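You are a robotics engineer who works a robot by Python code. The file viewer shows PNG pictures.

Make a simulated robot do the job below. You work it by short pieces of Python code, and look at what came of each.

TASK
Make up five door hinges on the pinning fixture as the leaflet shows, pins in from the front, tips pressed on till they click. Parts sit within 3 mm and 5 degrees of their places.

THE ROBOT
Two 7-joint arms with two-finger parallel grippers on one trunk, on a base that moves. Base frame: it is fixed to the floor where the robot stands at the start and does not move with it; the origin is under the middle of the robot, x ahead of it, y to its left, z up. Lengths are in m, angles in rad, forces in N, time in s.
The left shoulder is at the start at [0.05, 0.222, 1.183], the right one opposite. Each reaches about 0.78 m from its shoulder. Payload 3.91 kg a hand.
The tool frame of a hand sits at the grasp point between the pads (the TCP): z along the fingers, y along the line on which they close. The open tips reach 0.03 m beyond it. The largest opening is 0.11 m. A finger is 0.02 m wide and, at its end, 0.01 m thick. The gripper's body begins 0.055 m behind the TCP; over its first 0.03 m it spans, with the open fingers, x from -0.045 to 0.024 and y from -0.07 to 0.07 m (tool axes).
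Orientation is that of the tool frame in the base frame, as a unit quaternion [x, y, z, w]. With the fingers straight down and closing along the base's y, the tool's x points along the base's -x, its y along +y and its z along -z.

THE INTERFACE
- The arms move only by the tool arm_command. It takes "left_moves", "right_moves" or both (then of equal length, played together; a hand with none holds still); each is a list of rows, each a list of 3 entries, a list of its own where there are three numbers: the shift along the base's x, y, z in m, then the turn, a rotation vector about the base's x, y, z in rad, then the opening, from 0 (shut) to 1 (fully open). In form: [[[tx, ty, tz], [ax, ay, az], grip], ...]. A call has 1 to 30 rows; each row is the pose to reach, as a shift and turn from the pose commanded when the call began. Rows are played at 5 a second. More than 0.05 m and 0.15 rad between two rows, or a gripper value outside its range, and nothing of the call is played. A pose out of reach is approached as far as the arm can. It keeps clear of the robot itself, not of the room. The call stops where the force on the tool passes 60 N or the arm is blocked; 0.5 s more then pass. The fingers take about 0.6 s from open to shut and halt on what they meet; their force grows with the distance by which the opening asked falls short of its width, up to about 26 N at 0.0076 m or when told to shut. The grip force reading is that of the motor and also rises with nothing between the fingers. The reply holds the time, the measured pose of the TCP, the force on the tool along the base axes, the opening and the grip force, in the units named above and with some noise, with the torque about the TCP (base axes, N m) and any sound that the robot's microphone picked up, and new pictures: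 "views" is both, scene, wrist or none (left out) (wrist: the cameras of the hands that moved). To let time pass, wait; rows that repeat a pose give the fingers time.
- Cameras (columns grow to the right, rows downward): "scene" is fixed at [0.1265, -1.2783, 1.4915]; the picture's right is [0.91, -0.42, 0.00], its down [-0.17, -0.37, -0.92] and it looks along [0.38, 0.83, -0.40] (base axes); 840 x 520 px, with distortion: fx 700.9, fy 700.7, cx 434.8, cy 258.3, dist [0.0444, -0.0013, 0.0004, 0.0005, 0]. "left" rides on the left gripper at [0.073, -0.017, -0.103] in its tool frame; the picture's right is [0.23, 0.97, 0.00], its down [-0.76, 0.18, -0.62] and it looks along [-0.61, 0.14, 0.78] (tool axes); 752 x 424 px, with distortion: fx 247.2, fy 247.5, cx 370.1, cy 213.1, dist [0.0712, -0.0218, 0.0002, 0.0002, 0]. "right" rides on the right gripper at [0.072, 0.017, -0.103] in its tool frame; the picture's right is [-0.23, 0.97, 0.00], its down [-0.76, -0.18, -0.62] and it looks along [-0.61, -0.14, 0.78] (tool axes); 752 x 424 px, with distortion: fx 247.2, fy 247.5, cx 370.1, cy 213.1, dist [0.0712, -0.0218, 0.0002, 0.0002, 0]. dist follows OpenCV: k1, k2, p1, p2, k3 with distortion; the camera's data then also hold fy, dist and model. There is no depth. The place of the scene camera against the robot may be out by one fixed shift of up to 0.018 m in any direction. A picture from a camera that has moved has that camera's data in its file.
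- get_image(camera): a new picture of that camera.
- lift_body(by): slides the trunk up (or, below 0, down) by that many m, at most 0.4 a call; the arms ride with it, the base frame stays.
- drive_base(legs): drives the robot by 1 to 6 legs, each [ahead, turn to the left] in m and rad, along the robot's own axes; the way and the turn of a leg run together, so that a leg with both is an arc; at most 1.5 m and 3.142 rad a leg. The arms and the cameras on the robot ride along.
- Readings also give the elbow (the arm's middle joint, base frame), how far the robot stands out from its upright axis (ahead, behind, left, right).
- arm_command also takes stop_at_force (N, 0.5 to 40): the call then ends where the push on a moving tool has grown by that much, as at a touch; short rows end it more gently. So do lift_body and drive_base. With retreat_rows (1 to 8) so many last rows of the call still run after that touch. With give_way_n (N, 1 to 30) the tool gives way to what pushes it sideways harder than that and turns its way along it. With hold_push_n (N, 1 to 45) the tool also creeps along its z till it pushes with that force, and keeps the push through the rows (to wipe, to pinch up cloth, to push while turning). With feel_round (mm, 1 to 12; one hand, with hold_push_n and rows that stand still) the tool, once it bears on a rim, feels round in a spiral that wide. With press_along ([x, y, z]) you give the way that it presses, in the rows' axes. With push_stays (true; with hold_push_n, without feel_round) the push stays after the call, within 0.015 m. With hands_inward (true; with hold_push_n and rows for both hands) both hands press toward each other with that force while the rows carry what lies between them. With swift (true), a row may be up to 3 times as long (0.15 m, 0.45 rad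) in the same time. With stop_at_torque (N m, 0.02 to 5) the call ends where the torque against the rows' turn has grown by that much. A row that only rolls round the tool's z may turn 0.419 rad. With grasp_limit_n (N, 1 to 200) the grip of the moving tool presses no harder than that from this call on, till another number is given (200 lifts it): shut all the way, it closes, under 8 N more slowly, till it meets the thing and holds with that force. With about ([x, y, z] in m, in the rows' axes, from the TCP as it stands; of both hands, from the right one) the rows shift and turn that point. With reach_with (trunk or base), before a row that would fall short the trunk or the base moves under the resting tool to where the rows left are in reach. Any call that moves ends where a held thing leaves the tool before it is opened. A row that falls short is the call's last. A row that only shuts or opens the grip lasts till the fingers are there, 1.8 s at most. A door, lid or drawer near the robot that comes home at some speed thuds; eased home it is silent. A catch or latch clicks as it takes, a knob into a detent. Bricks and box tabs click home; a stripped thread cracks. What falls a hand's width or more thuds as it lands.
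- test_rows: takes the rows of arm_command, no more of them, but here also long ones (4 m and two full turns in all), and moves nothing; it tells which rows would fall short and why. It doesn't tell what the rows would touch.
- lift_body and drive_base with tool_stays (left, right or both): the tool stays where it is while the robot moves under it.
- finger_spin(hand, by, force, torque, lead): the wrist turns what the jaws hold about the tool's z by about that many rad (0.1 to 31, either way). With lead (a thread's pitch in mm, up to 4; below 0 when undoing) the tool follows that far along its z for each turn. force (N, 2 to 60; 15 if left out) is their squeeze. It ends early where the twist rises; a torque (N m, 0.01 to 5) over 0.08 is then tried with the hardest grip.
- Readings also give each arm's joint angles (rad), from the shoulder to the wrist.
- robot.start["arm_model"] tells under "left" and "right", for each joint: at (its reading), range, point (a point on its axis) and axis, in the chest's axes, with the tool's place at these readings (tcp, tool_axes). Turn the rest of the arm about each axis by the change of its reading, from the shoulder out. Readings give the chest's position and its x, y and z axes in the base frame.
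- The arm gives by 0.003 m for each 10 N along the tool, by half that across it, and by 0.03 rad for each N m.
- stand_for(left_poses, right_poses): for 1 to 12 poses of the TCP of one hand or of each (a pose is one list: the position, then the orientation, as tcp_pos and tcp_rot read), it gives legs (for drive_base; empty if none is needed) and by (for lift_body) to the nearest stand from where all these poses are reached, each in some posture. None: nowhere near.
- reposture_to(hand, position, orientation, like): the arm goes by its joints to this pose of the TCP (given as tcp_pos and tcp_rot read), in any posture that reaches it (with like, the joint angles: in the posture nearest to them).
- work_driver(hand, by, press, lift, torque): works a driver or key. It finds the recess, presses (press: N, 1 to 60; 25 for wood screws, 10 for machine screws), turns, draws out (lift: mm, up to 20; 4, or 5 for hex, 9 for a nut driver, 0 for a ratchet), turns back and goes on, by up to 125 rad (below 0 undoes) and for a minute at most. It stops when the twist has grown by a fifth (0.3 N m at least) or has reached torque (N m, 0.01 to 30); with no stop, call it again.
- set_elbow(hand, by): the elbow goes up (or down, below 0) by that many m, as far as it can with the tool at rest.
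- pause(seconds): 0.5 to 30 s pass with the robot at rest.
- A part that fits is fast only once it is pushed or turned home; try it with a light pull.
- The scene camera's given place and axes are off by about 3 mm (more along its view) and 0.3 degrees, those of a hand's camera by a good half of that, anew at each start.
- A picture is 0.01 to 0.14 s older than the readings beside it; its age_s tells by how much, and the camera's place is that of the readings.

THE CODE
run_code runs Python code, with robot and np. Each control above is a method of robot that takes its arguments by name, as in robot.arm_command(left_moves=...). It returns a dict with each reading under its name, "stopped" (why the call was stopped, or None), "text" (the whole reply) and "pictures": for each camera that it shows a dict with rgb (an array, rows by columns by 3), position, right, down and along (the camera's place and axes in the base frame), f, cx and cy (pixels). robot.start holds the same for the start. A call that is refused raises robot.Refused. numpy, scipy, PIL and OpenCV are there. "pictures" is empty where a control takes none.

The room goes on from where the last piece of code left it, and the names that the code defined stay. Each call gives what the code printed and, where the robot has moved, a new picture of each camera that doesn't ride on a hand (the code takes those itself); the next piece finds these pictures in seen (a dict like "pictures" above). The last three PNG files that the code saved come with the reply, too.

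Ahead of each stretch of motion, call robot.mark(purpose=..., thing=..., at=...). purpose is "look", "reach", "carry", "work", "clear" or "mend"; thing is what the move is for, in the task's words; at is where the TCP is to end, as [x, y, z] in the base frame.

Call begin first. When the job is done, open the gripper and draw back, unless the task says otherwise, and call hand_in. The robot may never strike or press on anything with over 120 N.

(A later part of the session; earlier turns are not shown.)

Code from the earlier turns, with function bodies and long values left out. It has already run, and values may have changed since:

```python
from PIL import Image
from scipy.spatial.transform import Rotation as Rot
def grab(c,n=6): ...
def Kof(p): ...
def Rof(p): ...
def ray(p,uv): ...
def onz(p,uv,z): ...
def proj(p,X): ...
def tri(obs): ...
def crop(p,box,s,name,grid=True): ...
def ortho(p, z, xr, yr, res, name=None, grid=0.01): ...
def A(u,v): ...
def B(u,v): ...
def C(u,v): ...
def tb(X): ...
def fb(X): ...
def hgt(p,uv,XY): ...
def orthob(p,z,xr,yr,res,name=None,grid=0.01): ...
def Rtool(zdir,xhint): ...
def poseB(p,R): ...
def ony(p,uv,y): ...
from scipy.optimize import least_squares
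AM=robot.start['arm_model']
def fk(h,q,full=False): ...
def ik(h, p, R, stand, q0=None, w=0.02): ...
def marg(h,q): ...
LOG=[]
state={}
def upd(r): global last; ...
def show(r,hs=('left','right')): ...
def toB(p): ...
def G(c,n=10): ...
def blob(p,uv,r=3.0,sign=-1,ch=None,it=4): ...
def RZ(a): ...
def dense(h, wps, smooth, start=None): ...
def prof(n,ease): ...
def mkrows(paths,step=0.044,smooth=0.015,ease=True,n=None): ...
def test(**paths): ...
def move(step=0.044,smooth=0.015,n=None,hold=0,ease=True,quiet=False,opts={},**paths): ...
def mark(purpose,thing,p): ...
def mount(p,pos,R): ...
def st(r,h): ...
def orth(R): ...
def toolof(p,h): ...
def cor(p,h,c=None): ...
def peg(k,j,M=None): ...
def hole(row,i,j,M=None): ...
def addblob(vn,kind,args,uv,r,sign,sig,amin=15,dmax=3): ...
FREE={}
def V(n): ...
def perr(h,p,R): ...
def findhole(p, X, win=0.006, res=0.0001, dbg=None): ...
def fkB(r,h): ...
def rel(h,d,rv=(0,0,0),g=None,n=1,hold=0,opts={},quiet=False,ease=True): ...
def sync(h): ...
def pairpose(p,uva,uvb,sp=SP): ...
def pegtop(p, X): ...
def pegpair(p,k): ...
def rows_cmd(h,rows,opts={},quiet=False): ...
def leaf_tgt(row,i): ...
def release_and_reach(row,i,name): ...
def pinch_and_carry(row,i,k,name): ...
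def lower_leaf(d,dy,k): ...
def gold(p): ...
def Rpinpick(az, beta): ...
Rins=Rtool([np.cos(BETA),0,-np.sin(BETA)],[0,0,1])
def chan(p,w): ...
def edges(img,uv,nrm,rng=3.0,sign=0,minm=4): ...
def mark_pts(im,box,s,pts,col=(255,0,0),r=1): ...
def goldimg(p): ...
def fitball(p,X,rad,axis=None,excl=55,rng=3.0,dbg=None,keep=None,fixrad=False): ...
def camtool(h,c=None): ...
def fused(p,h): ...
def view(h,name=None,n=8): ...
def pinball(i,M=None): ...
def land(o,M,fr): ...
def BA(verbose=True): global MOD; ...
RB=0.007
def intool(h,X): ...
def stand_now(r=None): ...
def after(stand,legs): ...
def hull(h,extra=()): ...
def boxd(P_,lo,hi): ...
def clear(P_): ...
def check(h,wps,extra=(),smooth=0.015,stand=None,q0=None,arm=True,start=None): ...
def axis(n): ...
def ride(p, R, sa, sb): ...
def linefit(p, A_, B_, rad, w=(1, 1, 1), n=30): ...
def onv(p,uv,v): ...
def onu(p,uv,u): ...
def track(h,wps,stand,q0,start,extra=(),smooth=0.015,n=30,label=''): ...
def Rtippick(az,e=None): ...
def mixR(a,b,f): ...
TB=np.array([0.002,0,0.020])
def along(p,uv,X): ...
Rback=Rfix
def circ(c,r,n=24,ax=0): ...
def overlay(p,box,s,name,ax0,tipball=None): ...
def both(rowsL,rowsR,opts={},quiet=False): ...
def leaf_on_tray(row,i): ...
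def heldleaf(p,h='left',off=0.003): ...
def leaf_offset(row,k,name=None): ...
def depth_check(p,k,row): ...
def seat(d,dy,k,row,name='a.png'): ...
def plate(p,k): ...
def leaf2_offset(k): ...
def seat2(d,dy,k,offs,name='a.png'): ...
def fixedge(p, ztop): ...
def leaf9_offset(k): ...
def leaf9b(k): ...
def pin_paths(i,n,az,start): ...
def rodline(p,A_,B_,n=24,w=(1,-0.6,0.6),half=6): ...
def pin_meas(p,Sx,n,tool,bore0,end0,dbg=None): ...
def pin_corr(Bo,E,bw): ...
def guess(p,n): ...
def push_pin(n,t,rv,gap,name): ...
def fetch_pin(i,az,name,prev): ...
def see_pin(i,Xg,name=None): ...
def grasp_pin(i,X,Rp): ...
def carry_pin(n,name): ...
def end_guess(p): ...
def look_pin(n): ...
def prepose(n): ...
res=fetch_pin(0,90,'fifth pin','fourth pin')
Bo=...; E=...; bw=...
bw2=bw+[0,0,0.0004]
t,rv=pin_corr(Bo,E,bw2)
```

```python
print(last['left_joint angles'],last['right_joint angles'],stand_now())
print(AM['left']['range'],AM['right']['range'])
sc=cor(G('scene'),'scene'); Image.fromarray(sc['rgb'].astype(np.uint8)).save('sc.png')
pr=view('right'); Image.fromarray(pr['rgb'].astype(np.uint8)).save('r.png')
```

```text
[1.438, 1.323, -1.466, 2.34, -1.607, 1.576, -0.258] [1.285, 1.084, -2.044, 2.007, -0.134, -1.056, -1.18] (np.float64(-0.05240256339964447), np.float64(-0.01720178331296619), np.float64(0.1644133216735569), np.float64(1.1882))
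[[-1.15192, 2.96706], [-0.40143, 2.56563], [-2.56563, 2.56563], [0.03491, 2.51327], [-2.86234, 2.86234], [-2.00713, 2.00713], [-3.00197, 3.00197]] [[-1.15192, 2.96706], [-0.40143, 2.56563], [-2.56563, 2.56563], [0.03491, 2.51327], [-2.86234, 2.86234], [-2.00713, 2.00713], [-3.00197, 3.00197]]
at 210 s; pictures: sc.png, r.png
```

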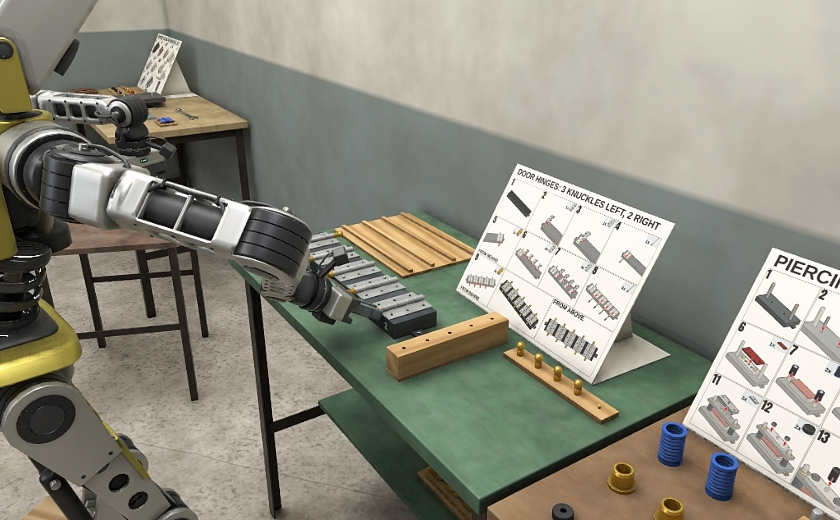

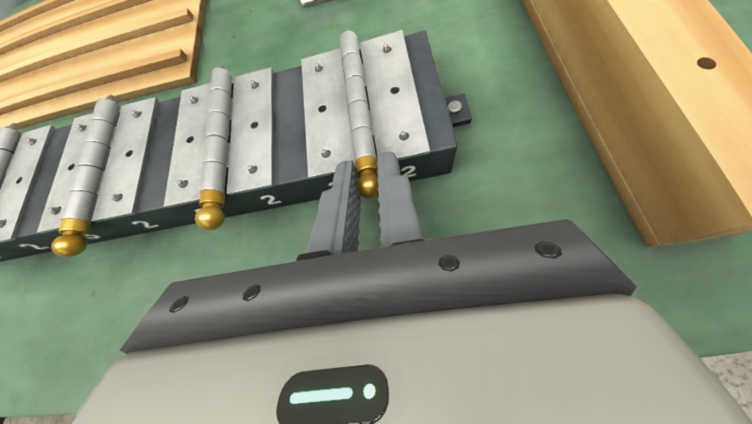

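```python
import re
for i,t in enumerate(LOG[:60]):
    L=t.split('\n')
    d={l.split(':')[0]:l.split(':',1)[1] for l in L if ':' in l}
    if i==0: print(t)
    try:
        print(i,d.get('time_s'),'R',tb(np.array(eval(d['right_tcp_pos']))).round(3),np.round(eval(d['right_joint angles']),2),'L',tb(np.array(eval(d['left_tcp_pos']))).round(3),np.round(eval(d['left_joint angles']),2),[l for l in L if 'heard' in l])
    except Exception as e: print(i,'?',e)
```

```text
-0.36] []
6  15.2 R [ 0.439 -0.535  1.054] [ 0.67  1.79 -0.58  1.98  1.77 -1.59  0.28] L [0.831 0.236 0.863] [ 1.34  0.66 -1.61  0.8  -1.57  1.31 -1.28] []
7  19.1 R [ 0.439 -0.535  1.054] [ 0.67  1.79 -0.59  1.98  1.76 -1.58  0.28] L [0.547 0.144 0.881] [ 1.31  1.14 -1.75  2.28 -1.94  1.34 -0.21] []
8  19.7 R [ 0.439 -0.535  1.054] [ 0.67  1.79 -0.59  1.98  1.76 -1.58  0.28] L [0.547 0.144 0.881] [ 1.31  1.14 -1.75  2.28 -1.93  1.34 -0.21] []
9  23.7 R [ 0.646 -0.431  1.001] [ 1.    0.82 -0.62  1.21  1.6  -1.85 -1.45] L [0.558 0.183 0.981] [ 1.5   1.33 -1.56  2.34 -1.62  1.55 -0.39] []
10  24.8 R [ 0.648 -0.409  0.964] [ 0.93  0.79 -0.64  1.24  1.57 -1.77 -1.44] L [0.558 0.183 0.981] [ 1.5   1.33 -1.56  2.34 -1.62  1.55 -0.39] []
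11  25.7 R [ 0.647 -0.409  0.966] [ 0.92  0.8  -0.63  1.25  1.58 -1.77 -1.44] L [0.558 0.183 0.981] [ 1.5   1.33 -1.56  2.34 -1.62  1.55 -0.39] []
12  27.2 R [ 0.646 -0.409  1.036] [ 1.1   0.85 -0.72  1.28  1.7  -1.84 -1.34] L [0.557 0.184 0.98 ] [ 1.5   1.34 -1.56  2.35 -1.61  1.55 -0.39] []
13  28.2 R [ 0.647 -0.389  1.122] [ 1.4   0.86 -0.93  1.28  1.88 -1.88 -1.2 ] L [0.558 0.184 0.98 ] [ 1.58  1.34 -1.63  2.35 -1.6   1.54 -0.39] []
14  34.3 R [0.352 0.164 0.872] [ 1.23 -0.22 -1.96  1.35  0.41 -1.72 -1.03] L [0.148 0.302 0.981] [ 1.58  1.34 -1.62  2.34 -1.6   1.54 -0.39] []
15  36.4 R [0.39  0.164 0.871] [ 1.25 -0.19 -1.95  1.28  0.41 -1.63 -1.08] L [0.148 0.303 0.981] [ 1.58  1.34 -1.62  2.34 -1.6   1.54 -0.39] []
16  40.4 R [0.471 0.166 0.872] [ 1.27 -0.17 -1.94  1.04  0.43 -1.39 -1.2 ] L [0.146 0.302 0.982] [ 1.57  1.34 -1.63  2.34 -1.61  1.54 -0.39] []
17  41.0 R [0.472 0.165 0.873] [ 1.27 -0.17 -1.94  1.03  0.43 -1.38 -1.2 ] L [0.146 0.302 0.982] [ 1.57  1.34 -1.63  2.34 -1.61  1.54 -0.39] []
18  44.9 R [ 0.581 -0.401  1.028] [ 1.68  1.62 -1.95  1.87  0.22 -0.61 -1.66] L [0.146 0.302 0.982] [ 1.58  1.34 -1.62  2.34 -1.6   1.54 -0.39] []
19  48.4 R [ 0.607 -0.642  0.88 ] [ 1.31  1.35 -2.08  1.6  -0.48 -0.67 -0.8 ] L [0.561 0.184 0.982] [ 1.58  1.34 -1.62  2.34 -1.6   1.54 -0.39] []
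20  49.5 R [ 0.635 -0.656  0.854] [ 1.29  1.21 -2.14  1.39 -0.53 -0.64 -0.66] L [0.561 0.184 0.982] [ 1.58  1.34 -1.62  2.34 -1.6   1.55 -0.39] []
21  50.6 R [ 0.635 -0.656  0.854] [ 1.29  1.21 -2.14  1.39 -0.53 -0.64 -0.66] L [0.561 0.184 0.982] [ 1.58  1.34 -1.62  2.34 -1.6   1.55 -0.39] []
22  51.6 R [ 0.635 -0.657  0.885] [ 1.38  1.28 -2.13  1.48 -0.45 -0.6  -0.8 ] L [0.561 0.183 0.982] [ 1.58  1.34 -1.62  2.34 -1.6   1.55 -0.39] []
23  55.2 R [ 0.674 -0.12   1.011] [ 1.65  0.18 -1.71  1.11  2.08 -1.57 -1.78] L [0.561 0.183 0.982] [ 1.57  1.34 -1.63  2.34 -1.61  1.54 -0.39] []
24  59.4 R [0.637 0.165 0.88 ] [ 1.41  0.13 -1.78  0.98  1.94 -1.4  -1.89] L [0.46  0.166 0.878] [ 1.33  0.52 -1.76  2.1  -1.91  1.41 -0.4 ] []
25  61.0 R [0.632 0.165 0.881] [ 1.41  0.13 -1.78  1.01  1.93 -1.4  -1.87] L [0.465 0.165 0.88 ] [ 1.34  0.52 -1.76  2.08 -1.9   1.41 -0.41] []
26  62.9 R [0.622 0.165 0.882] [ 1.41  0.14 -1.78  1.07  1.92 -1.38 -1.83] L [0.465 0.165 0.878] [ 1.33  0.52 -1.76  2.08 -1.9   1.41 -0.41] ['heard: snap']
27  64.2 R [0.623 0.167 0.88 ] [ 1.41  0.14 -1.77  1.06  1.92 -1.39 -1.84] L [0.465 0.165 0.878] [ 1.33  0.52 -1.76  2.08 -1.9   1.41 -0.41] []
28  64.8 R [0.624 0.167 0.88 ] [ 1.4   0.13 -1.77  1.04  1.93 -1.39 -1.85] L [0.465 0.165 0.878] [ 1.33  0.52 -1.76  2.08 -1.9   1.41 -0.41] []
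29  67.1 R [0.623 0.156 1.033] [ 1.67  0.23 -1.66  1.23  2.06 -1.59 -1.7 ] L [0.456 0.164 0.949] [ 1.46  0.55 -1.64  2.2  -1.73  1.52 -0.37] []
30  73.1 R [ 0.599 -0.52   1.04 ] [ 1.64  0.88 -1.65  0.92  2.16 -1.71 -1.78] L [0.711 0.18  0.862] [ 1.3   1.17 -1.67  1.73 -1.74  1.24 -0.69] []
31  77.1 R [ 0.599 -0.52   1.04 ] [ 1.64  0.88 -1.65  0.92  2.16 -1.7  -1.79] L [0.547 0.086 0.881] [ 1.25  1.1  -1.74  2.34 -2.    1.36  0.04] []
32  77.7 R [ 0.599 -0.52   1.04 ] [ 1.64  0.88 -1.65  0.92  2.16 -1.7  -1.79] L [0.546 0.085 0.88 ] [ 1.25  1.09 -1.74  2.34 -2.    1.36  0.04] []
33  80.6 R [ 0.599 -0.52   1.04 ] [ 1.64  0.88 -1.65  0.92  2.16 -1.7  -1.79] L [0.711 0.113 0.862] [ 1.29  0.99 -1.66  1.71 -1.77  1.28 -0.54] []
34  84.0 R [ 0.599 -0.52   1.04 ] [ 1.64  0.88 -1.65  0.92  2.16 -1.7  -1.79] L [ 0.547 -0.013  0.88 ] [ 1.26  0.71 -1.7   2.17 -1.95  1.44  0.22] []
35  84.5 R [ 0.599 -0.52   1.04 ] [ 1.64  0.88 -1.65  0.92  2.16 -1.7  -1.79] L [ 0.548 -0.013  0.88 ] [ 1.26  0.72 -1.7   2.17 -1.96  1.43  0.22] []
36  87.5 R [ 0.599 -0.52   1.04 ] [ 1.63  0.88 -1.65  0.92  2.16 -1.7  -1.79] L [0.708 0.044 0.863] [ 1.29  0.8  -1.64  1.65 -1.79  1.32 -0.41] []
37  91.5 R [ 0.598 -0.52   1.04 ] [ 1.63  0.88 -1.65  0.92  2.16 -1.7  -1.79] L [ 0.549 -0.114  0.883] [ 1.29  0.36 -1.67  1.89 -1.88  1.46  0.28] []
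38  92.4 R [ 0.598 -0.52   1.04 ] [ 1.63  0.88 -1.65  0.92  2.16 -1.7  -1.79] L [ 0.549 -0.114  0.88 ] [ 1.28  0.36 -1.68  1.89 -1.89  1.46  0.28] []
39  92.9 R [ 0.599 -0.52   1.04 ] [ 1.63  0.88 -1.65  0.92  2.16 -1.7  -1.79] L [ 0.549 -0.112  0.879] [ 1.28  0.36 -1.68  1.88 -1.9   1.46  0.29] []
40  96.0 R [ 0.599 -0.52   1.04 ] [ 1.63  0.88 -1.65  0.92  2.16 -1.7  -1.79] L [ 0.709 -0.023  0.862] [ 1.28  0.6  -1.61  1.53 -1.8   1.35 -0.33] []
41  99.7 R [ 0.599 -0.52   1.04 ] [ 1.63  0.88 -1.66  0.92  2.16 -1.7  -1.79] L [ 0.548 -0.213  0.883] [ 1.29  0.03 -1.66  1.51 -1.84  1.46  0.23] []
42  100.3 R [ 0.599 -0.52   1.04 ] [ 1.63  0.88 -1.66  0.92  2.16 -1.7  -1.79] L [ 0.546 -0.213  0.88 ] [ 1.29  0.03 -1.66  1.51 -1.85  1.46  0.23] []
43  104.6 R [ 0.599 -0.52   1.04 ] [ 1.63  0.88 -1.66  0.92  2.16 -1.7  -1.79] L [0.83  0.167 0.862] [ 1.27  0.81 -1.53  1.06 -1.67  1.31 -1.02] []
44  108.1 R [ 0.599 -0.52   1.04 ] [ 1.63  0.88 -1.65  0.92  2.16 -1.7  -1.79] L [0.549 0.043 0.894] [ 1.25  0.94 -1.66  2.3  -1.94  1.44  0.13] []
45  109.5 R [ 0.598 -0.52   1.04 ] [ 1.63  0.88 -1.65  0.92  2.16 -1.7  -1.79] L [0.547 0.042 0.881] [ 1.22  0.93 -1.68  2.28 -1.99  1.42  0.13] []
46  110.4 R [ 0.599 -0.52   1.04 ] [ 1.63  0.88 -1.65  0.92  2.16 -1.7  -1.79] L [0.547 0.042 0.881] [ 1.22  0.93 -1.68  2.28 -1.99  1.42  0.13] []
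47  113.9 R [ 0.599 -0.52   1.04 ] [ 1.63  0.88 -1.66  0.92  2.16 -1.7  -1.79] L [0.831 0.099 0.861] [ 1.29  0.67 -1.55  1.02 -1.68  1.33 -0.92] []
48  117.5 R [ 0.599 -0.52   1.04 ] [ 1.64  0.88 -1.65  0.92  2.16 -1.7  -1.79] L [ 0.55  -0.056  0.895] [ 1.28  0.56 -1.64  2.08 -1.9   1.49  0.26] []
49  118.9 R [ 0.598 -0.52   1.04 ] [ 1.64  0.88 -1.65  0.92  2.16 -1.7  -1.79] L [ 0.548 -0.057  0.88 ] [ 1.25  0.56 -1.66  2.06 -1.93  1.47  0.25] []
50  119.5 R [ 0.599 -0.52   1.04 ] [ 1.64  0.88 -1.65  0.92  2.16 -1.7  -1.79] L [ 0.548 -0.056  0.878] [ 1.25  0.56 -1.66  2.06 -1.94  1.46  0.25] []
51  123.1 R [ 0.599 -0.52   1.04 ] [ 1.64  0.88 -1.65  0.92  2.16 -1.7  -1.79] L [0.83  0.032 0.862] [ 1.31  0.5  -1.56  0.94 -1.7   1.35 -0.84] []
52  126.2 R [ 0.599 -0.52   1.04 ] [ 1.64  0.88 -1.65  0.92  2.16 -1.71 -1.79] L [ 0.548 -0.156  0.893] [ 1.31  0.22 -1.64  1.76 -1.84  1.49  0.28] []
53  127.6 R [ 0.598 -0.52   1.04 ] [ 1.64  0.88 -1.65  0.92  2.16 -1.71 -1.79] L [ 0.549 -0.157  0.88 ] [ 1.29  0.22 -1.66  1.74 -1.87  1.47  0.28] []
54  128.1 R [ 0.599 -0.52   1.04 ] [ 1.64  0.88 -1.65  0.92  2.16 -1.71 -1.79] L [ 0.547 -0.156  0.881] [ 1.29  0.22 -1.66  1.74 -1.86  1.47  0.27] []
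55  131.5 R [ 0.599 -0.52   1.04 ] [ 1.64  0.88 -1.65  0.92  2.16 -1.71 -1.79] L [ 0.83  -0.036  0.864] [ 1.32  0.29 -1.55  0.74 -1.7   1.35 -0.83] []
56  135.0 R [ 0.599 -0.52   1.04 ] [ 1.64  0.88 -1.65  0.92  2.16 -1.71 -1.79] L [ 0.548 -0.258  0.896] [ 1.32 -0.12 -1.63  1.31 -1.8   1.48  0.18] []
57  136.4 R [ 0.598 -0.52   1.04 ] [ 1.64  0.88 -1.65  0.92  2.16 -1.71 -1.79] L [ 0.548 -0.258  0.881] [ 1.3  -0.12 -1.65  1.29 -1.82  1.46  0.17] []
58  137.4 R [ 0.599 -0.52   1.04 ] [ 1.64  0.88 -1.65  0.92  2.16 -1.71 -1.79] L [ 0.548 -0.258  0.881] [ 1.3  -0.12 -1.65  1.29 -1.82  1.46  0.17] []
59  140.3 R [ 0.599 -0.429  0.996] [ 1.55  0.93 -1.66  1.32  2.14 -1.44 -1.54] L [0.587 0.134 0.988] [ 1.43  1.32 -1.46  2.34 -1.62  1.57 -0.26] []
at 210 s; pictures: none, as the robot has not moved
```

```python
qP=np.array([1.29,1.21,-2.14,1.39,-0.53,-0.64,-0.66]); qS=np.array([1.41,0.14,-1.78,1.07,1.92,-1.38,-1.83]); qB=np.array([1.33,0.52,-1.76,2.08,-1.9,1.41,-0.41])
ES=np.radians([45,40,22,22]); AZ=np.radians([-35,-35,-31,-31])
def RP(e): return Rtool([-np.sin(e),0,-np.cos(e)],[1,0,0])
def tasks():
    T=[]
    for k in range(4):
        n=k+1; Rk=Rtippick(AZ[k],ES[k]); g=FREE['tip%d'%k]-Rk@TB
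        T.append(('right',g,Rk,qP)); Rp=RP(ES[k])
        T.append(('right',axis(n)+[0.088,0,0.001]-Rp@TB,Rp,qS)); T.append(('left',axis(n)+[-0.088,0,0.019],Rback,qB))
    return T
rg=np.array(AM['right']['range'])
res=[]
for v in (-0.2,-0.15,-0.1,-0.05,0):
    for hd in (-0.45,-0.3,-0.15,0,0.15,0.3):
        S=(0.21,v,hd,1.188); worst=0; marg=9; w=None; elb=9
        for i,(h,p,R,q0) in enumerate(tasks()):
            q,e,er,pts=ik(h,p,R,S,q0=q0); worst=max(worst,e+.1*er)
            m=np.minimum(q-rg[:,0],rg[:,1]-q)
            if m.min()<marg: marg=m.min(); w=(i,int(m.argmin()))
        res.append((v,hd,worst,marg,w)); print(v,hd,round(worst,4),round(marg,2),w)
```

```text
-0.2 -0.45 0.2174 0.02 (2, 3)
-0.2 -0.3 0.1788 0.02 (2, 3)
-0.2 -0.15 0.1419 0.02 (2, 3)
-0.2 0 0.1086 0.02 (4, 1)
-0.2 0.15 0.08 0.02 (1, 1)
-0.2 0.3 0.0563 0.02 (1, 1)
-0.15 -0.45 0.1818 0.02 (2, 3)
-0.15 -0.3 0.1458 0.02 (2, 3)
-0.15 -0.15 0.1124 0.02 (2, 3)
-0.15 0 0.0826 0.02 (1, 1)
-0.15 0.15 0.0569 0.02 (1, 1)
-0.15 0.3 0.0355 0.06 (1, 1)
-0.1 -0.45 0.1511 0.02 (2, 3)
-0.1 -0.3 0.1179 0.02 (2, 3)
-0.1 -0.15 0.0874 0.02 (2, 3)
-0.1 0 0.0601 0.02 (1, 1)
-0.1 0.15 0.0365 0.02 (1, 1)
-0.1 0.3 0.0159 0.02 (11, 1)
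-0.05 -0.45 0.1251 0.02 (2, 3)
-0.05 -0.3 0.0942 0.02 (2, 3)
-0.05 -0.15 0.0658 0.02 (1, 1)
-0.05 0 0.0404 0.02 (1, 1)
-0.05 0.15 0.019 0.02 (11, 1)
-0.05 0.3 0.0416 0.02 (11, 1)
0 -0.45 0.1031 0.02 (2, 3)
0 -0.3 0.074 0.02 (2, 3)
0 -0.15 0.0471 0.02 (4, 1)
0 0 0.0258 0.02 (11, 1)
0 0.15 0.0506 0.02 (11, 1)
0 0.3 0.0733 0.02 (8, 1)
at 210 s; pictures: none, as the robot has not moved
```

```python
H=hull('right')
# denser hull (edges) for box tests
def densehull(h):
    sy=1 if h=='right' else -1
    pts=[(x,y,z) for x in(-.01,.01) for y in(-.023,.023) for z in np.linspace(0.03,-0.055,8)]
    pts+=[(x,y,z) for x in(-.024,.024) for y in np.linspace(-.07,.07,15) for z in(-.055,-.07,-.09)]+[(-.045,y,z) for y in np.linspace(-.03,.03,7) for z in(-.065,-.08,-.10)]
    pts+=[(x,sy*.017+y,z) for x,z in((.099,-.113),(.08,-.093),(.083,-.13)) for y in(-.018,0,.018)]
    pts+=[(.055*np.cos(a),.055*np.sin(a),z) for a in np.arange(0,6.28,.39) for z in(-.12,-.17,-.22,-.27)]
    return np.array(pts)
HD=densehull('right')
for k in range(3):
    print('tip',k)
    for az in (-45,-35,-25,-15,-5,5,15,25,35):
        row=[]
        for e in (22,26,30,34,38,42,46):
            Rk=Rtippick(np.radians(az),np.radians(e)); g=FREE['tip%d'%k]-Rk@TB
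            c=clear(g+HD@Rk.T); row.append(int(1000*min(c['block'],c['leaflet'])))
        print('  az',az,row)
```

```text
tip 0
  az -45 [0, 0, 0, 0, 0, 0, 6]
  az -35 [0, 0, 0, 0, 0, 0, 6]
  az -25 [0, 0, 0, 0, 0, 0, 6]
  az -15 [0, 0, 0, 0, 2, 3, 7]
  az -5 [0, 0, 0, 0, 3, 9, 14]
  az 5 [0, 0, 0, 0, 3, 9, 14]
  az 15 [9, 9, 9, 9, 9, 12, 15]
  az 25 [26, 26, 26, 25, 25, 25, 27]
  az 35 [30, 30, 30, 30, 30, 30, 30]
tip 1
  az -45 [0, 0, 0, 0, 3, 9, 14]
  az -35 [0, 0, 0, 3, 5, 10, 15]
  az -25 [0, 1, 2, 7, 9, 13, 17]
  az -15 [7, 8, 13, 15, 17, 19, 23]
  az -5 [24, 25, 26, 27, 28, 29, 31]
  az 5 [37, 38, 38, 37, 37, 36, 36]
  az 15 [34, 35, 35, 34, 34, 33, 33]
  az 25 [30, 31, 32, 32, 31, 31, 30]
  az 35 [28, 28, 29, 30, 29, 29, 29]
tip 2
  az -45 [0, 13, 26, 26, 27, 26, 26]
  az -35 [15, 26, 28, 29, 28, 28, 28]
  az -25 [30, 31, 32, 31, 31, 30, 30]
  az -15 [33, 34, 34, 34, 33, 33, 32]
  az -5 [37, 38, 37, 37, 36, 36, 36]
  az 5 [35, 36, 36, 35, 35, 34, 34]
  az 15 [32, 32, 33, 32, 32, 31, 31]
  az 25 [28, 29, 30, 30, 29, 29, 29]
  az 35 [26, 26, 27, 28, 28, 27, 27]
at 210 s; pictures: none, as the robot has not moved
```

```python
def RU(a): return Rot.from_euler('x',a).as_matrix()
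E22=np.radians(22)
def tasks2(roll5=0.5):
    T=[]
    for n in range(1,5):
        Rp=RP(E22)
        T.append(('press%d'%n,'right',axis(n)+[0.088,0,0.001]-Rp@TB,Rp,qS))
    for n,ro in ((1,0),(3,0),(4,0),(4,roll5)):
        Rl=RU(-ro)@Rback
        T.append(('back%d'%n,'left',axis(n)+[-0.088,0,0]-Rl@np.array([0,0,0.019]),Rl,qB))
    for k,az in ((0,22),(1,-5),(2,-25),(3,-31)):
        Rk=Rtippick(np.radians(az),E22); T.append(('pick%d'%k,'right',FREE['tip%d'%k]-Rk@TB,Rk,qP))
    return T
for S in [(0.21,-0.035,0.164,1.188),(0.21,-0.035,0.0,1.188),(0.21,0.0,0.0,1.188),(0.21,0.03,-0.15,1.188),(0.21,-0.07,0.3,1.188)]:
    print(S)
    for nm,h,p,R,q0 in tasks2():
        q,e,er,pts=ik(h,p,R,S,q0=q0); print('  ',nm,round(e+.1*er,4),q.round(2),'sw',round(np.linalg.norm(pts[5]-pts[1]),3),'elb',pts[3].round(2))
```

```text
(0.21, -0.035, 0.164, 1.188)
   press1 0.0 [ 1.4   0.   -1.79  0.97  1.9  -1.47 -2.06] sw 0.536 elb [ 0.58 -0.18  1.13]
   press2 0.0 [ 1.44  0.34 -1.82  1.33  1.87 -1.42 -2.05] sw 0.485 elb [ 0.59 -0.28  1.15]
   press3 0.0 [ 1.46  0.63 -1.85  1.53  1.83 -1.42 -2.15] sw 0.451 elb [ 0.57 -0.36  1.16]
   press4 0.0001 [ 1.48  0.89 -1.87  1.6   1.79 -1.45 -2.32] sw 0.437 elb [ 0.53 -0.43  1.16]
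   back1 0.0 [ 1.25  0.48 -1.75  2.23 -2.    1.49  0.06] sw 0.294 elb [0.46 0.35 1.1 ]
   back3 0.0001 [ 1.2  -0.22 -1.72  1.68 -1.94  1.55  0.2 ] sw 0.421 elb [0.5  0.15 1.08]
   back4 0.0306 [ 0.94 -0.38 -1.57  1.46 -2.19  1.53  0.06] sw 0.464 elb [0.46 0.1  1.03]
   back4 0.0001 [ 1.   -0.2  -1.65  1.64 -2.18  1.15  0.12] sw 0.429 elb [0.47 0.15 1.03]
   pick0 0.0002 [ 1.06  1.64 -2.15  1.6  -1.95 -0.73  0.19] sw 0.436 elb [ 0.34 -0.54  1.18]
   pick1 0.0001 [ 1.16  1.66 -2.26  1.76 -1.15 -0.77 -0.34] sw 0.403 elb [ 0.33 -0.54  1.18]
   pick2 0.0 [ 1.19  1.62 -2.25  1.78 -0.68 -0.92 -0.55] sw 0.399 elb [ 0.34 -0.54  1.18]
   pick3 0.0 [ 1.2   1.62 -2.24  1.67 -0.61 -0.88 -0.51] sw 0.422 elb [ 0.34 -0.54  1.18]
(0.21, -0.035, 0.0, 1.188)
   press1 0.0002 [ 1.37 -0.31 -1.8   0.61  1.9  -1.55 -2.24] sw 0.571 elb [ 0.53 -0.15  1.13]
   press2 0.0 [ 1.42  0.08 -1.81  1.09  1.88 -1.49 -2.17] sw 0.521 elb [ 0.55 -0.26  1.14]
   press3 0.0 [ 1.45  0.38 -1.83  1.32  1.85 -1.48 -2.24] sw 0.487 elb [ 0.54 -0.35  1.15]
   press4 0.0 [ 1.47  0.62 -1.86  1.41  1.82 -1.49 -2.4 ] sw 0.472 elb [ 0.51 -0.42  1.16]
   back1 0.0001 [ 1.23  0.64 -1.76  2.35 -2.05  1.49  0.18] sw 0.263 elb [0.49 0.35 1.1 ]
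   back3 0.0001 [ 1.2  -0.08 -1.7   1.79 -1.95  1.56  0.33] sw 0.397 elb [0.53 0.14 1.08]
   back4 0.0039 [ 1.04 -0.38 -1.58  1.38 -2.09  1.64  0.17] sw 0.477 elb [0.49 0.06 1.05]
   back4 0.0001 [ 0.99 -0.06 -1.61  1.75 -2.26  1.18  0.24] sw 0.405 elb [0.51 0.15 1.02]
   pick0 0.0003 [ 1.53  1.42 -2.54  1.56 -1.94 -0.65  0.21] sw 0.444 elb [ 0.32 -0.55  1.17]
   pick1 0.0001 [ 1.23  1.47 -2.2   1.72 -1.07 -0.67 -0.46] sw 0.412 elb [ 0.3  -0.55  1.16]
   pick2 0.0 [ 1.24  1.42 -2.19  1.73 -0.59 -0.87 -0.68] sw 0.41 elb [ 0.31 -0.55  1.16]
   pick3 0.0 [ 1.25  1.42 -2.18  1.62 -0.52 -0.83 -0.65] sw 0.432 elb [ 0.31 -0.55  1.16]
(0.21, 0.0, 0.0, 1.188)
   press1 0.0001 [ 1.39 -0.15 -1.8   0.83  1.89 -1.52 -2.19] sw 0.552 elb [ 0.55 -0.16  1.13]
   press2 0.0 [ 1.43  0.19 -1.82  1.19  1.87 -1.48 -2.18] sw 0.507 elb [ 0.55 -0.26  1.14]
   press3 0.0 [ 1.46  0.47 -1.84  1.37  1.84 -1.48 -2.29] sw 0.479 elb [ 0.53 -0.34  1.15]
   press4 0.0 [ 1.48  0.7  -1.87  1.41  1.81 -1.5  -2.47] sw 0.471 elb [ 0.5  -0.4   1.16]
   back1 0.0001 [ 1.22  0.5  -1.74  2.28 -2.03  1.52  0.25] sw 0.281 elb [0.51 0.35 1.09]
   back3 0.0001 [ 1.2  -0.19 -1.7   1.65 -1.94  1.55  0.3 ] sw 0.426 elb [0.53 0.15 1.08]
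   back4 0.0258 [ 1.03 -0.38 -1.57  1.37 -2.12  1.49  0.15] sw 0.479 elb [0.49 0.09 1.05]
   back4 0.0001 [ 1.   -0.18 -1.62  1.62 -2.24  1.16  0.23] sw 0.434 elb [0.5  0.15 1.03]
   pick0 0.0003 [ 1.52  1.41 -2.55  1.43 -2.06 -0.72  0.37] sw 0.468 elb [ 0.32 -0.51  1.17]
   pick1 0.0001 [ 1.24  1.49 -2.21  1.62 -1.22 -0.62 -0.28] sw 0.434 elb [ 0.29 -0.52  1.16]
   pick2 0.0 [ 1.24  1.44 -2.18  1.63 -0.66 -0.77 -0.59] sw 0.431 elb [ 0.31 -0.52  1.16]
   pick3 0.0 [ 1.24  1.43 -2.18  1.51 -0.6  -0.73 -0.55] sw 0.454 elb [ 0.31 -0.51  1.16]
(0.21, 0.03, -0.15, 1.188)
   press1 0.0002 [ 1.37 -0.31 -1.81  0.65  1.88 -1.58 -2.34] sw 0.568 elb [ 0.51 -0.13  1.13]
   press2 0.0 [ 1.42  0.03 -1.82  1.03  1.86 -1.53 -2.32] sw 0.529 elb [ 0.52 -0.23  1.14]
   press3 0.0 [ 1.45  0.3  -1.84  1.19  1.84 -1.53 -2.43] sw 0.507 elb [ 0.5  -0.31  1.15]
   press4 0.0 [ 1.47  0.5  -1.87  1.21  1.81 -1.55 -2.62] sw 0.505 elb [ 0.47 -0.36  1.15]
   back1 0.0001 [ 1.18  0.53 -1.73  2.32 -2.05  1.55  0.4 ] sw 0.271 elb [0.56 0.34 1.08]
   back3 0.0001 [ 1.2  -0.15 -1.68  1.64 -1.94  1.55  0.39] sw 0.429 elb [0.55 0.14 1.08]
   back4 0.0181 [ 1.1  -0.38 -1.57  1.27 -2.05  1.49  0.22] sw 0.495 elb [0.51 0.08 1.07]
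   back4 0.0001 [ 1.01 -0.14 -1.59  1.6  -2.28  1.17  0.32] sw 0.437 elb [0.53 0.15 1.03]
   pick0 0.0003 [ 1.48  1.15 -2.55  1.23 -2.08 -0.78  0.52] sw 0.501 elb [ 0.32 -0.48  1.16]
   pick1 0.0002 [ 1.32  1.28 -2.24  1.44 -1.32 -0.53 -0.13] sw 0.466 elb [ 0.28 -0.49  1.15]
   pick2 0.0 [ 1.27  1.24 -2.14  1.45 -0.67 -0.64 -0.59] sw 0.464 elb [ 0.29 -0.49  1.14]
   pick3 0.0 [ 1.26  1.22 -2.13  1.31 -0.61 -0.59 -0.55] sw 0.488 elb [ 0.29 -0.48  1.14]
(0.21, -0.07, 0.3, 1.188)
   press1 0.0 [ 1.41  0.1  -1.78  1.04  1.91 -1.43 -1.97] sw 0.528 elb [ 0.61 -0.19  1.14]
   press2 0.0 [ 1.44  0.44 -1.82  1.41  1.87 -1.38 -1.95] sw 0.472 elb [ 0.62 -0.29  1.15]
   press3 0.0001 [ 1.46  0.75 -1.85  1.63  1.83 -1.38 -2.03] sw 0.432 elb [ 0.6  -0.38  1.16]
   press4 0.0001 [ 1.47  1.03 -1.87  1.72  1.78 -1.41 -2.21] sw 0.412 elb [ 0.56 -0.45  1.16]
   back1 0.0 [ 1.29  0.47 -1.76  2.18 -1.96  1.46 -0.12] sw 0.307 elb [0.41 0.35 1.11]
   back3 0.0001 [ 1.2  -0.23 -1.74  1.72 -1.94  1.55  0.11] sw 0.413 elb [0.47 0.15 1.08]
   back4 0.0292 [ 0.88 -0.38 -1.57  1.52 -2.25  1.59 -0.04] sw 0.452 elb [0.43 0.09 1.02]
   back4 0.0 [ 1.   -0.2  -1.67  1.68 -2.13  1.15  0.01] sw 0.421 elb [0.45 0.15 1.03]
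   pick0 0.0002 [ 0.94  1.74 -2.19  1.73 -1.76 -0.85  0.01] sw 0.411 elb [ 0.38 -0.56  1.2 ]
   pick1 0.0001 [ 1.1   1.76 -2.33  1.88 -1.1  -0.94 -0.37] sw 0.379 elb [ 0.37 -0.56  1.19]
   pick2 0.0 [ 1.14  1.72 -2.33  1.89 -0.68 -1.07 -0.5 ] sw 0.375 elb [ 0.38 -0.56  1.19]
   pick3 0.0 [ 1.16  1.74 -2.32  1.79 -0.61 -1.02 -0.45] sw 0.397 elb [ 0.37 -0.56  1.19]
at 210 s; pictures: none, as the robot has not moved
```

```python
S0=stand_now(); LEG=[[0.264,-0.135]]; S1=after(S0,LEG); print(np.round(S1,3))
AZ=np.radians([22,-6,-25,-31]); RK=[Rtippick(a,E22) for a in AZ]; Rpress=RP(E22)
def gk(k): return FREE['tip%d'%k]-RK[k]@TB
def hov(k): return gk(k)-RK[k][:,2]*0.035+[0,0,0.012]
pre=hov(0)+[-0.012,-0.005,0.075]
pa,Ra=ride(pre,RK[0],S0,S1); print(pa)
p0=state['right'][0]
w=[(p0+[-0.024,0,0.03],Rins,0.24),(np.array([0.41,-0.30,0.935]),mixR(Rins,Ra,0.3),0.22),(pa,Ra,0.22)]
q,st_=track('right',w,S0,last['right_joint angles'],state['right'],label='to pre')
test(right=w)
q,st_=track('right',[(hov(0),RK[0],.22),(gk(0),RK[0],.22),(gk(0)+[0,0,.032],RK[0],0)],S1,q,(pre,RK[0]),smooth=0,label='pick0')
for f in np.linspace(0,1,5):
    Sx=after(S0,[[LEG[0][0]*f,LEG[0][1]*f]])
    for h,(p,R) in (('right',(pa,Ra)),('left',state['left'])):
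        pp,RR=ride(p,R,Sx,S0); print(h,pp.round(3),{k:round(v,3) for k,v in clear(pp+hull(h)@RR.T).items() if v<0.1},end=' | ')
    print()
def pp_(n): return axis(n)+[0.085,0,0.001]-Rpress@TB
for n in (1,):
  for mid in [[(np.array([0.63,-0.44,0.95]),Rtippick(np.radians(10),E22),0),(np.array([0.62,-0.28,1.0]),Rtippick(np.radians(-25),np.radians(35)),0),(np.array([0.63,-0.08,1.0]),mixR(Rtippick(np.radians(-25),np.radians(35)),Rpress,0.7),0)],
            [(np.array([0.63,-0.44,0.95]),Rtippick(np.radians(0),E22),0),(np.array([0.62,-0.28,1.0]),Rtippick(np.radians(-35),np.radians(45)),0)]]:
    w2=mid+[(pp_(n)+[0.004,-0.01,0.06],Rpress,0),(pp_(n),Rpress,0)]
    track('right',w2,S1,q,st_,smooth=0.03,n=50,label='swing')
```

```text
[0.21  0.008 0.029 1.188]
[ 0.3941 -0.4687  0.955 ]
to pre len 0.29 {'block': 0.048, 'fixture': 0.0, 'table': 0.026} ik err 0.0001 max jump 0.11
   min [ 1.29  1.08 -2.37  1.68 -0.75 -1.09 -1.44] max [ 2.15  2.11 -2.04  2.26 -0.11  0.62 -1.12] end [ 2.15  2.11 -2.36  1.68 -0.65  0.62 -1.44] elbow [-0.03 -0.51  1.1 ]
8 rows: every row is in reach
pick0 len 0.15 {'leaflet': 0.034, 'block': 0.022, 'table': 0.013, 'arm-block': 0.049, 'arm-table': 0.047} ik err 0.003 max jump 0.18
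   min [ 2.15  2.11 -2.55  1.4  -1.42  0.61 -1.53] max [ 2.91  2.55 -2.36  1.68 -0.63  1.   -1.22] end [ 2.87  2.52 -2.52  1.5  -1.42  0.97 -1.22] elbow [ 0.22 -0.4   0.96]
right [ 0.394 -0.469  0.955] {'block': np.float64(0.071)} | left [0.21  0.301 0.989] {} | 
right [ 0.444 -0.474  0.955] {'block': np.float64(0.067)} | left [0.285 0.302 0.989] {} | 
right [ 0.494 -0.481  0.955] {'block': np.float64(0.07)} | left [0.361 0.3   0.989] {} | 
right [ 0.543 -0.489  0.955] {'block': np.float64(0.074)} | left [0.437 0.296 0.989] {} | 
right [ 0.592 -0.499  0.955] {'block': np.float64(0.08)} | left [0.513 0.289 0.989] {} | 
swing len 0.8 {'leaflet': 0.049, 'block': 0.025, 'fixture': 0.021, 'table': 0.026} ik err 0.0999 max jump 1.61
   min [ 1.41 -0.06 -2.55  0.95 -2.71  0.72 -1.22] max [ 2.87  2.55 -1.78  2.48 -1.21  1.53  1.96] end [ 1.41 -0.06 -1.81  0.95 -1.24  1.49  1.  ] elbow [ 0.56 -0.17  1.14]
swing len 0.83 {'leaflet': 0.049, 'block': 0.025, 'fixture': 0.021, 'table': 0.026} ik err 0.0988 max jump 1.53
   min [ 1.4  -0.06 -2.55  0.95 -2.51  0.64 -1.22] max [ 2.87  2.55 -1.77  2.45 -1.22  1.53  2.05] end [ 1.4  -0.06 -1.8   0.95 -1.25  1.49  1.  ] elbow [ 0.56 -0.17  1.13]
at 210 s; pictures: scene
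```

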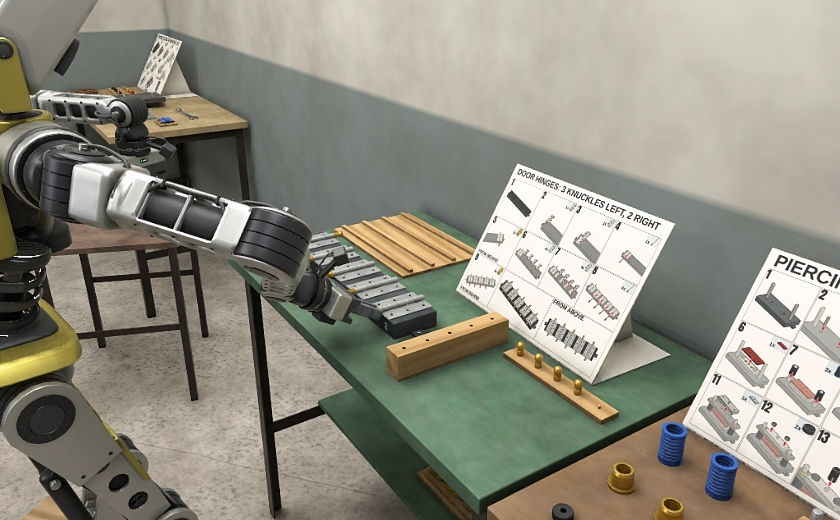

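```python
def ik2(h,p,R,stand,q0,q3=-2.0,w=0.02,w3=0.02):
    Rs=RZ(stand[2]); pc=Rs.T@(np.array(p)-np.array([stand[0],stand[1],stand[3]])); Rc=Rs.T@R
    rg=np.array(AM[h]['range']); q0=np.array(q0)
    def f(q):
        P_,RR=fk(h,q)
        return np.r_[(P_-pc)*10,Rot.from_matrix(RR@Rc.T).as_rotvec(),w*(q-q0),w3*(q[2]-q3)]
    s=least_squares(f,np.clip(q0,rg[:,0]+.021,rg[:,1]-.021),bounds=(rg[:,0]+.02,rg[:,1]-.02),max_nfev=60)
    q=s.x; P_,RR,pts=fk(h,q,True)
    return q,np.linalg.norm(P_-pc)+.1*np.linalg.norm(Rot.from_matrix(RR@Rc.T).as_rotvec()),pts@Rs.T+np.array([stand[0],stand[1],stand[3]])
def track2(h,wps,stand,q0,start,extra=(),smooth=0.015,n=30,label='',pr=5,w3=0.02,q3=-2.0):
    s,P_,Rr,Gg=dense(h,wps,smooth,start); H=np.r_[densehull(h),np.array(extra).reshape(-1,3)]; best={}; q=np.array(q0); worst=0; qs=[]
    for j,i in enumerate(np.linspace(0,len(s)-1,n).astype(int)):
        R=Rr[i].as_matrix()
        for k,v in clear(P_[i]+H@R.T).items(): best[k]=min(best.get(k,9),v)
        q,e,pts=ik2(h,P_[i],R,stand,q,w3=w3,q3=q3); worst=max(worst,e); qs.append(q)
        for k,v in clear(pts[3]+np.linspace(0,1,12)[:,None]*(pts[5]-pts[3])).items(): best['arm-'+k]=min(best.get('arm-'+k,9),v-0.06)
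        if pr and (j%pr==0 or j==n-1): print('    ',P_[i].round(3),q.round(2),'elb',pts[3].round(2))
    print(label,'len',round(s[-1],2),{k:round(float(v),3) for k,v in best.items() if v<0.06},'err',round(worst,4),'jump',np.abs(np.diff(qs,axis=0)).max().round(2),'min|q6|',np.abs(np.array(qs)[:,5]).min().round(2))
    return q,(P_[-1],Rr[-1].as_matrix())
d=np.radians
Rpre=Rtippick(d(5),d(2)); pre=np.array([0.605,-0.495,0.935])
pa,Ra=ride(pre,Rpre,S0,S1); print(pa)
w=[(p0+[-0.024,0,0.03],Rins,0.24),(np.array([0.425,-0.30,0.93]),Rtippick(d(0),d(14)),0.22),(pa,Ra,0.22)]
q,st_=track2('right',w,S0,last['right_joint angles'],state['right'],label='to pre')
q,st_=track2('right',[(hov(0),RK[0],.22),(gk(0),RK[0],.22),(gk(0)+[0,0,.032],RK[0],0)],S1,q,(pre,Rpre),smooth=0,label='pick0')
mid=[(np.array([0.632,-0.47,0.925]),Rtippick(d(5),d(8)),0),(np.array([0.63,-0.33,0.95]),Rtippick(d(-15),d(12)),0),(np.array([0.63,-0.15,1.0]),Rtippick(d(-30),d(50)),0)]
w2=mid+[(pp_(1)+[0.004,-0.01,0.06],Rpress,0),(pp_(1),Rpress,0)]
track2('right',w2,S1,q,st_,smooth=0.03,n=50,label='swing')
print(last['right_elbow'] if 'right_elbow' in last else [k for k in last])
```

```text
[ 0.4066 -0.4628  0.935 ]
     [ 0.469 -0.234  0.872] [ 1.27  1.08 -2.03  2.01 -0.13 -1.06 -1.19] elb [ 0.22 -0.46  1.13]
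     [ 0.443 -0.244  0.905] [ 1.28  1.21 -2.01  2.17 -0.18 -1.11 -1.23] elb [ 0.19 -0.48  1.15]
     [ 0.432 -0.277  0.92 ] [ 1.2   1.33 -2.01  2.19 -0.46 -1.1  -1.11] elb [ 0.16 -0.5   1.15]
     [ 0.423 -0.316  0.93 ] [ 1.13  1.45 -2.01  2.16 -0.75 -1.05 -0.94] elb [ 0.12 -0.51  1.16]
     [ 0.417 -0.368  0.932] [ 1.08  1.59 -2.01  2.05 -1.07 -0.91 -0.65] elb [ 0.09 -0.52  1.17]
     [ 0.411 -0.421  0.934] [ 1.04  1.66 -2.01  1.88 -1.42 -0.89 -0.29] elb [ 0.07 -0.52  1.18]
     [ 0.407 -0.463  0.935] [ 1.    1.66 -2.01  1.71 -1.65 -0.97 -0.02] elb [ 0.07 -0.52  1.19]
to pre len 0.29 {'block': 0.046, 'fixture': 0.0, 'table': 0.026} err 0.0 jump 0.07 min|q6| 0.88
     [ 0.605 -0.495  0.935] [ 0.99  1.66 -2.01  1.71 -1.65 -0.97 -0.02] elb [ 0.26 -0.51  1.19]
     [ 0.605 -0.495  0.921] [ 0.99  1.67 -1.99  1.66 -1.78 -0.88  0.08] elb [ 0.26 -0.51  1.19]
     [ 0.604 -0.495  0.907] [ 1.01  1.66 -1.99  1.61 -1.93 -0.8   0.2 ] elb [ 0.26 -0.51  1.19]
     [ 0.604 -0.494  0.893] [ 1.03  1.65 -1.99  1.56 -2.12 -0.73  0.36] elb [ 0.27 -0.51  1.18]
     [ 0.606 -0.493  0.878] [ 1.05  1.62 -1.99  1.5  -2.3  -0.69  0.51] elb [ 0.27 -0.51  1.18]
     [ 0.634 -0.482  0.856] [ 1.03  1.5  -2.    1.41 -2.21 -0.69  0.46] elb [ 0.31 -0.51  1.16]
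     [ 0.634 -0.482  0.887] [ 1.12  1.59 -1.98  1.5  -2.33 -0.61  0.56] elb [ 0.28 -0.51  1.18]
pick0 len 0.23 {'leaflet': 0.035, 'block': 0.022, 'table': 0.013, 'arm-block': 0.058, 'arm-table': 0.045} err 0.0 jump 0.04 min|q6| 0.61
     [ 0.634 -0.482  0.887] [ 1.12  1.59 -1.99  1.5  -2.33 -0.61  0.56] elb [ 0.28 -0.51  1.18]
     [ 0.632 -0.471  0.916] [ 1.11  1.64 -2.02  1.72 -1.68 -0.7  -0.02] elb [ 0.27 -0.51  1.18]
     [ 0.631 -0.402  0.937] [ 1.1   1.59 -2.    2.08 -0.98 -0.91 -0.73] elb [ 0.28 -0.51  1.18]
     [ 0.63  -0.312  0.955] [ 1.18  1.33 -1.97  2.34 -0.44 -1.39 -1.14] elb [ 0.35 -0.49  1.15]
     [ 0.63  -0.236  0.976] [ 1.41  1.02 -1.92  2.42  0.19 -1.7  -1.17] elb [ 0.44 -0.45  1.15]
     [ 0.63  -0.163  0.995] [ 1.65  0.7  -1.87  2.29  0.83 -1.74 -1.01] elb [ 0.51 -0.38  1.2 ]
     [ 0.633 -0.107  0.987] [ 1.79  0.53 -1.92  2.1   1.2  -1.52 -1.11] elb [ 0.53 -0.34  1.24]
     [ 0.636 -0.056  0.972] [ 1.8   0.39 -1.94  1.86  1.51 -1.36 -1.38] elb [ 0.55 -0.3   1.25]
     [ 0.639 -0.005  0.958] [ 1.75  0.23 -1.94  1.56  1.82 -1.32 -1.72] elb [ 0.56 -0.25  1.23]
     [0.641 0.044 0.938] [ 1.65  0.03 -1.95  1.17  2.08 -1.41 -2.06] elb [ 0.56 -0.19  1.2 ]
     [0.638 0.065 0.88 ] [ 1.5  -0.09 -2.    0.95  2.11 -1.4  -2.19] elb [ 0.56 -0.16  1.16]
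swing len 0.92 {'leaflet': 0.05, 'block': 0.023, 'fixture': 0.021, 'table': 0.026, 'arm-block': 0.032} err 0.0 jump 0.16 min|q6| 0.61
[0.2925, -0.414, 1.1331]
at 210 s; pictures: none, as the robot has not moved
```

```python
sync('right'); p0=state['right'][0]
mark('clear','pin 5',p0+[-0.0025,0,0])
rel('right',[-0.0025,0,0],g=0.24)
sync('right')
w=[(p0+[-0.024,0,0.03],Rins,0.24),(np.array([0.425,-0.30,0.93]),Rtippick(d(0),d(14)),0.22),(pa,Ra,0.22)]
test(right=w)
mark('reach','tip for hinge 2',pre)
move(right=w)
sync('right'); sync('left')
pr=view('right'); Image.fromarray(pr['rgb'].astype(np.uint8)).save('r.png')
```

```text
t 211.6 stopped None
right p [ 0.4658 -0.2348  0.8714] F [ 0.  -1.  -0.5] M [ 0.03  0.04 -0.02] w 0.0273 gf 0.0 q [ 1.28  1.09 -2.04  2.01 -0.15 -1.06 -1.17]
  > right joints allow a turn about the tool's z of: [6.109, -2.094]
9 rows: every row is in reach
t 213.8 stopped None
right p [ 0.4047 -0.4647  0.9333] F [-0.1 -0.3 -0.1] M [-0.01 -0.01 -0.02] w 0.0239 gf 0.1 q [ 1.07  1.67 -2.08  1.7  -1.66 -0.97 -0.02]
  > right joints allow a turn about the tool's z of: [2.967, -2.967]
at 214 s; pictures: scene, r.png
```

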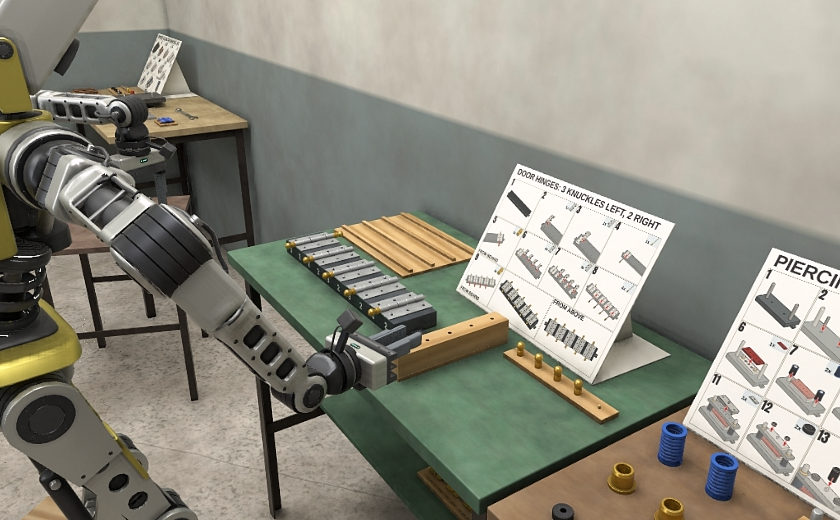

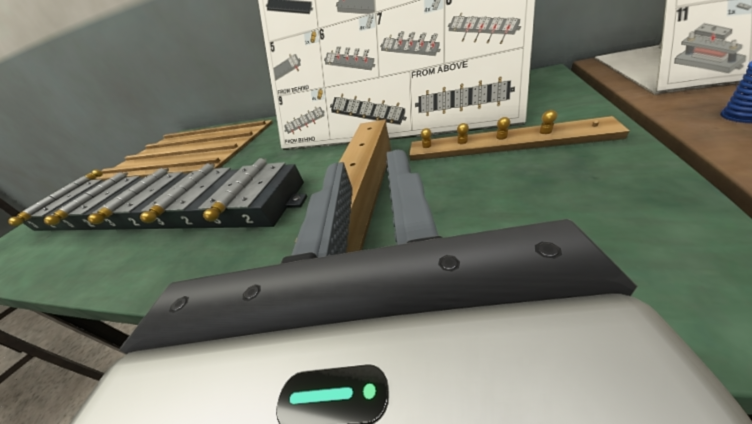

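```python
mark('reach','tip for hinge 2',pre)
r=upd(robot.drive_base(legs=LEG)); show(r); print(np.round(stand_now(),3))
sync('right'); sync('left')
pr=view('right'); Image.fromarray(pr['rgb'].astype(np.uint8)).save('r.png')
pl=view('left'); Image.fromarray(pl['rgb'].astype(np.uint8)).save('l.png')
for k in range(4):
    try:
        uv,al,res,dd=fitball(pr,FREE['tip%d'%k],RB); print(k,uv,proj(pr,FREE['tip%d'%k]),res,onz(pr,uv,0.849))
    except Exception as e: print(k,e)
```

```text
t 215.9 stopped None
left p [0.5125 0.2886 0.9891] F [-0.5  0.2 -1.1] M [-0.   -0.01 -0.01] w 0.088 gf 0.1 q [ 1.44  1.32 -1.47  2.34 -1.61  1.57 -0.26]
right p [ 0.6024 -0.4959  0.9325] F [ 0.4 -0.4  0.1] M [0.01 0.01 0.03] w 0.0239 gf 0.1 q [ 1.07  1.67 -2.08  1.71 -1.65 -0.97 -0.03]
[0.209 0.009 0.029 1.188]
0 [370.6147 239.6542] [[372.3881 240.969 ]] 0.10370555176936988 [[ 0.6539 -0.473   0.849 ]]
1 OpenCV(4.12.0) /io/opencv/modules/calib3d/src/undistort.dispatch.cpp:347: error: (-215:Assertion failed) CV_IS_MAT(_src) && CV_IS_MAT(_dst) && (_src->rows == 1 || _src->cols == 1) && (_dst->rows == 1 || _dst->cols == 1) && _src->cols + _src->rows - 1 == _dst->rows + _dst->cols - 1 && (CV_MAT_TYPE(_src->type) == CV_32FC2 || CV_MAT_TYPE(_src->type) == CV_64FC2) && (CV_MAT_TYPE(_dst->type) == CV_32FC2 || CV_MAT_TYPE(_dst->type) == CV_64FC2) in function 'cvUndistortPointsInternal'

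2 [486.2961 228.1678] [[487.5526 229.2197]] 0.07072472128613166 [[ 0.654  -0.5698  0.849 ]]
3 [556.4796 222.4441] [[558.4161 223.0802]] 0.056206887941770534 [[ 0.653  -0.6181  0.849 ]]
at 216 s; pictures: scene, r.png, l.png
```

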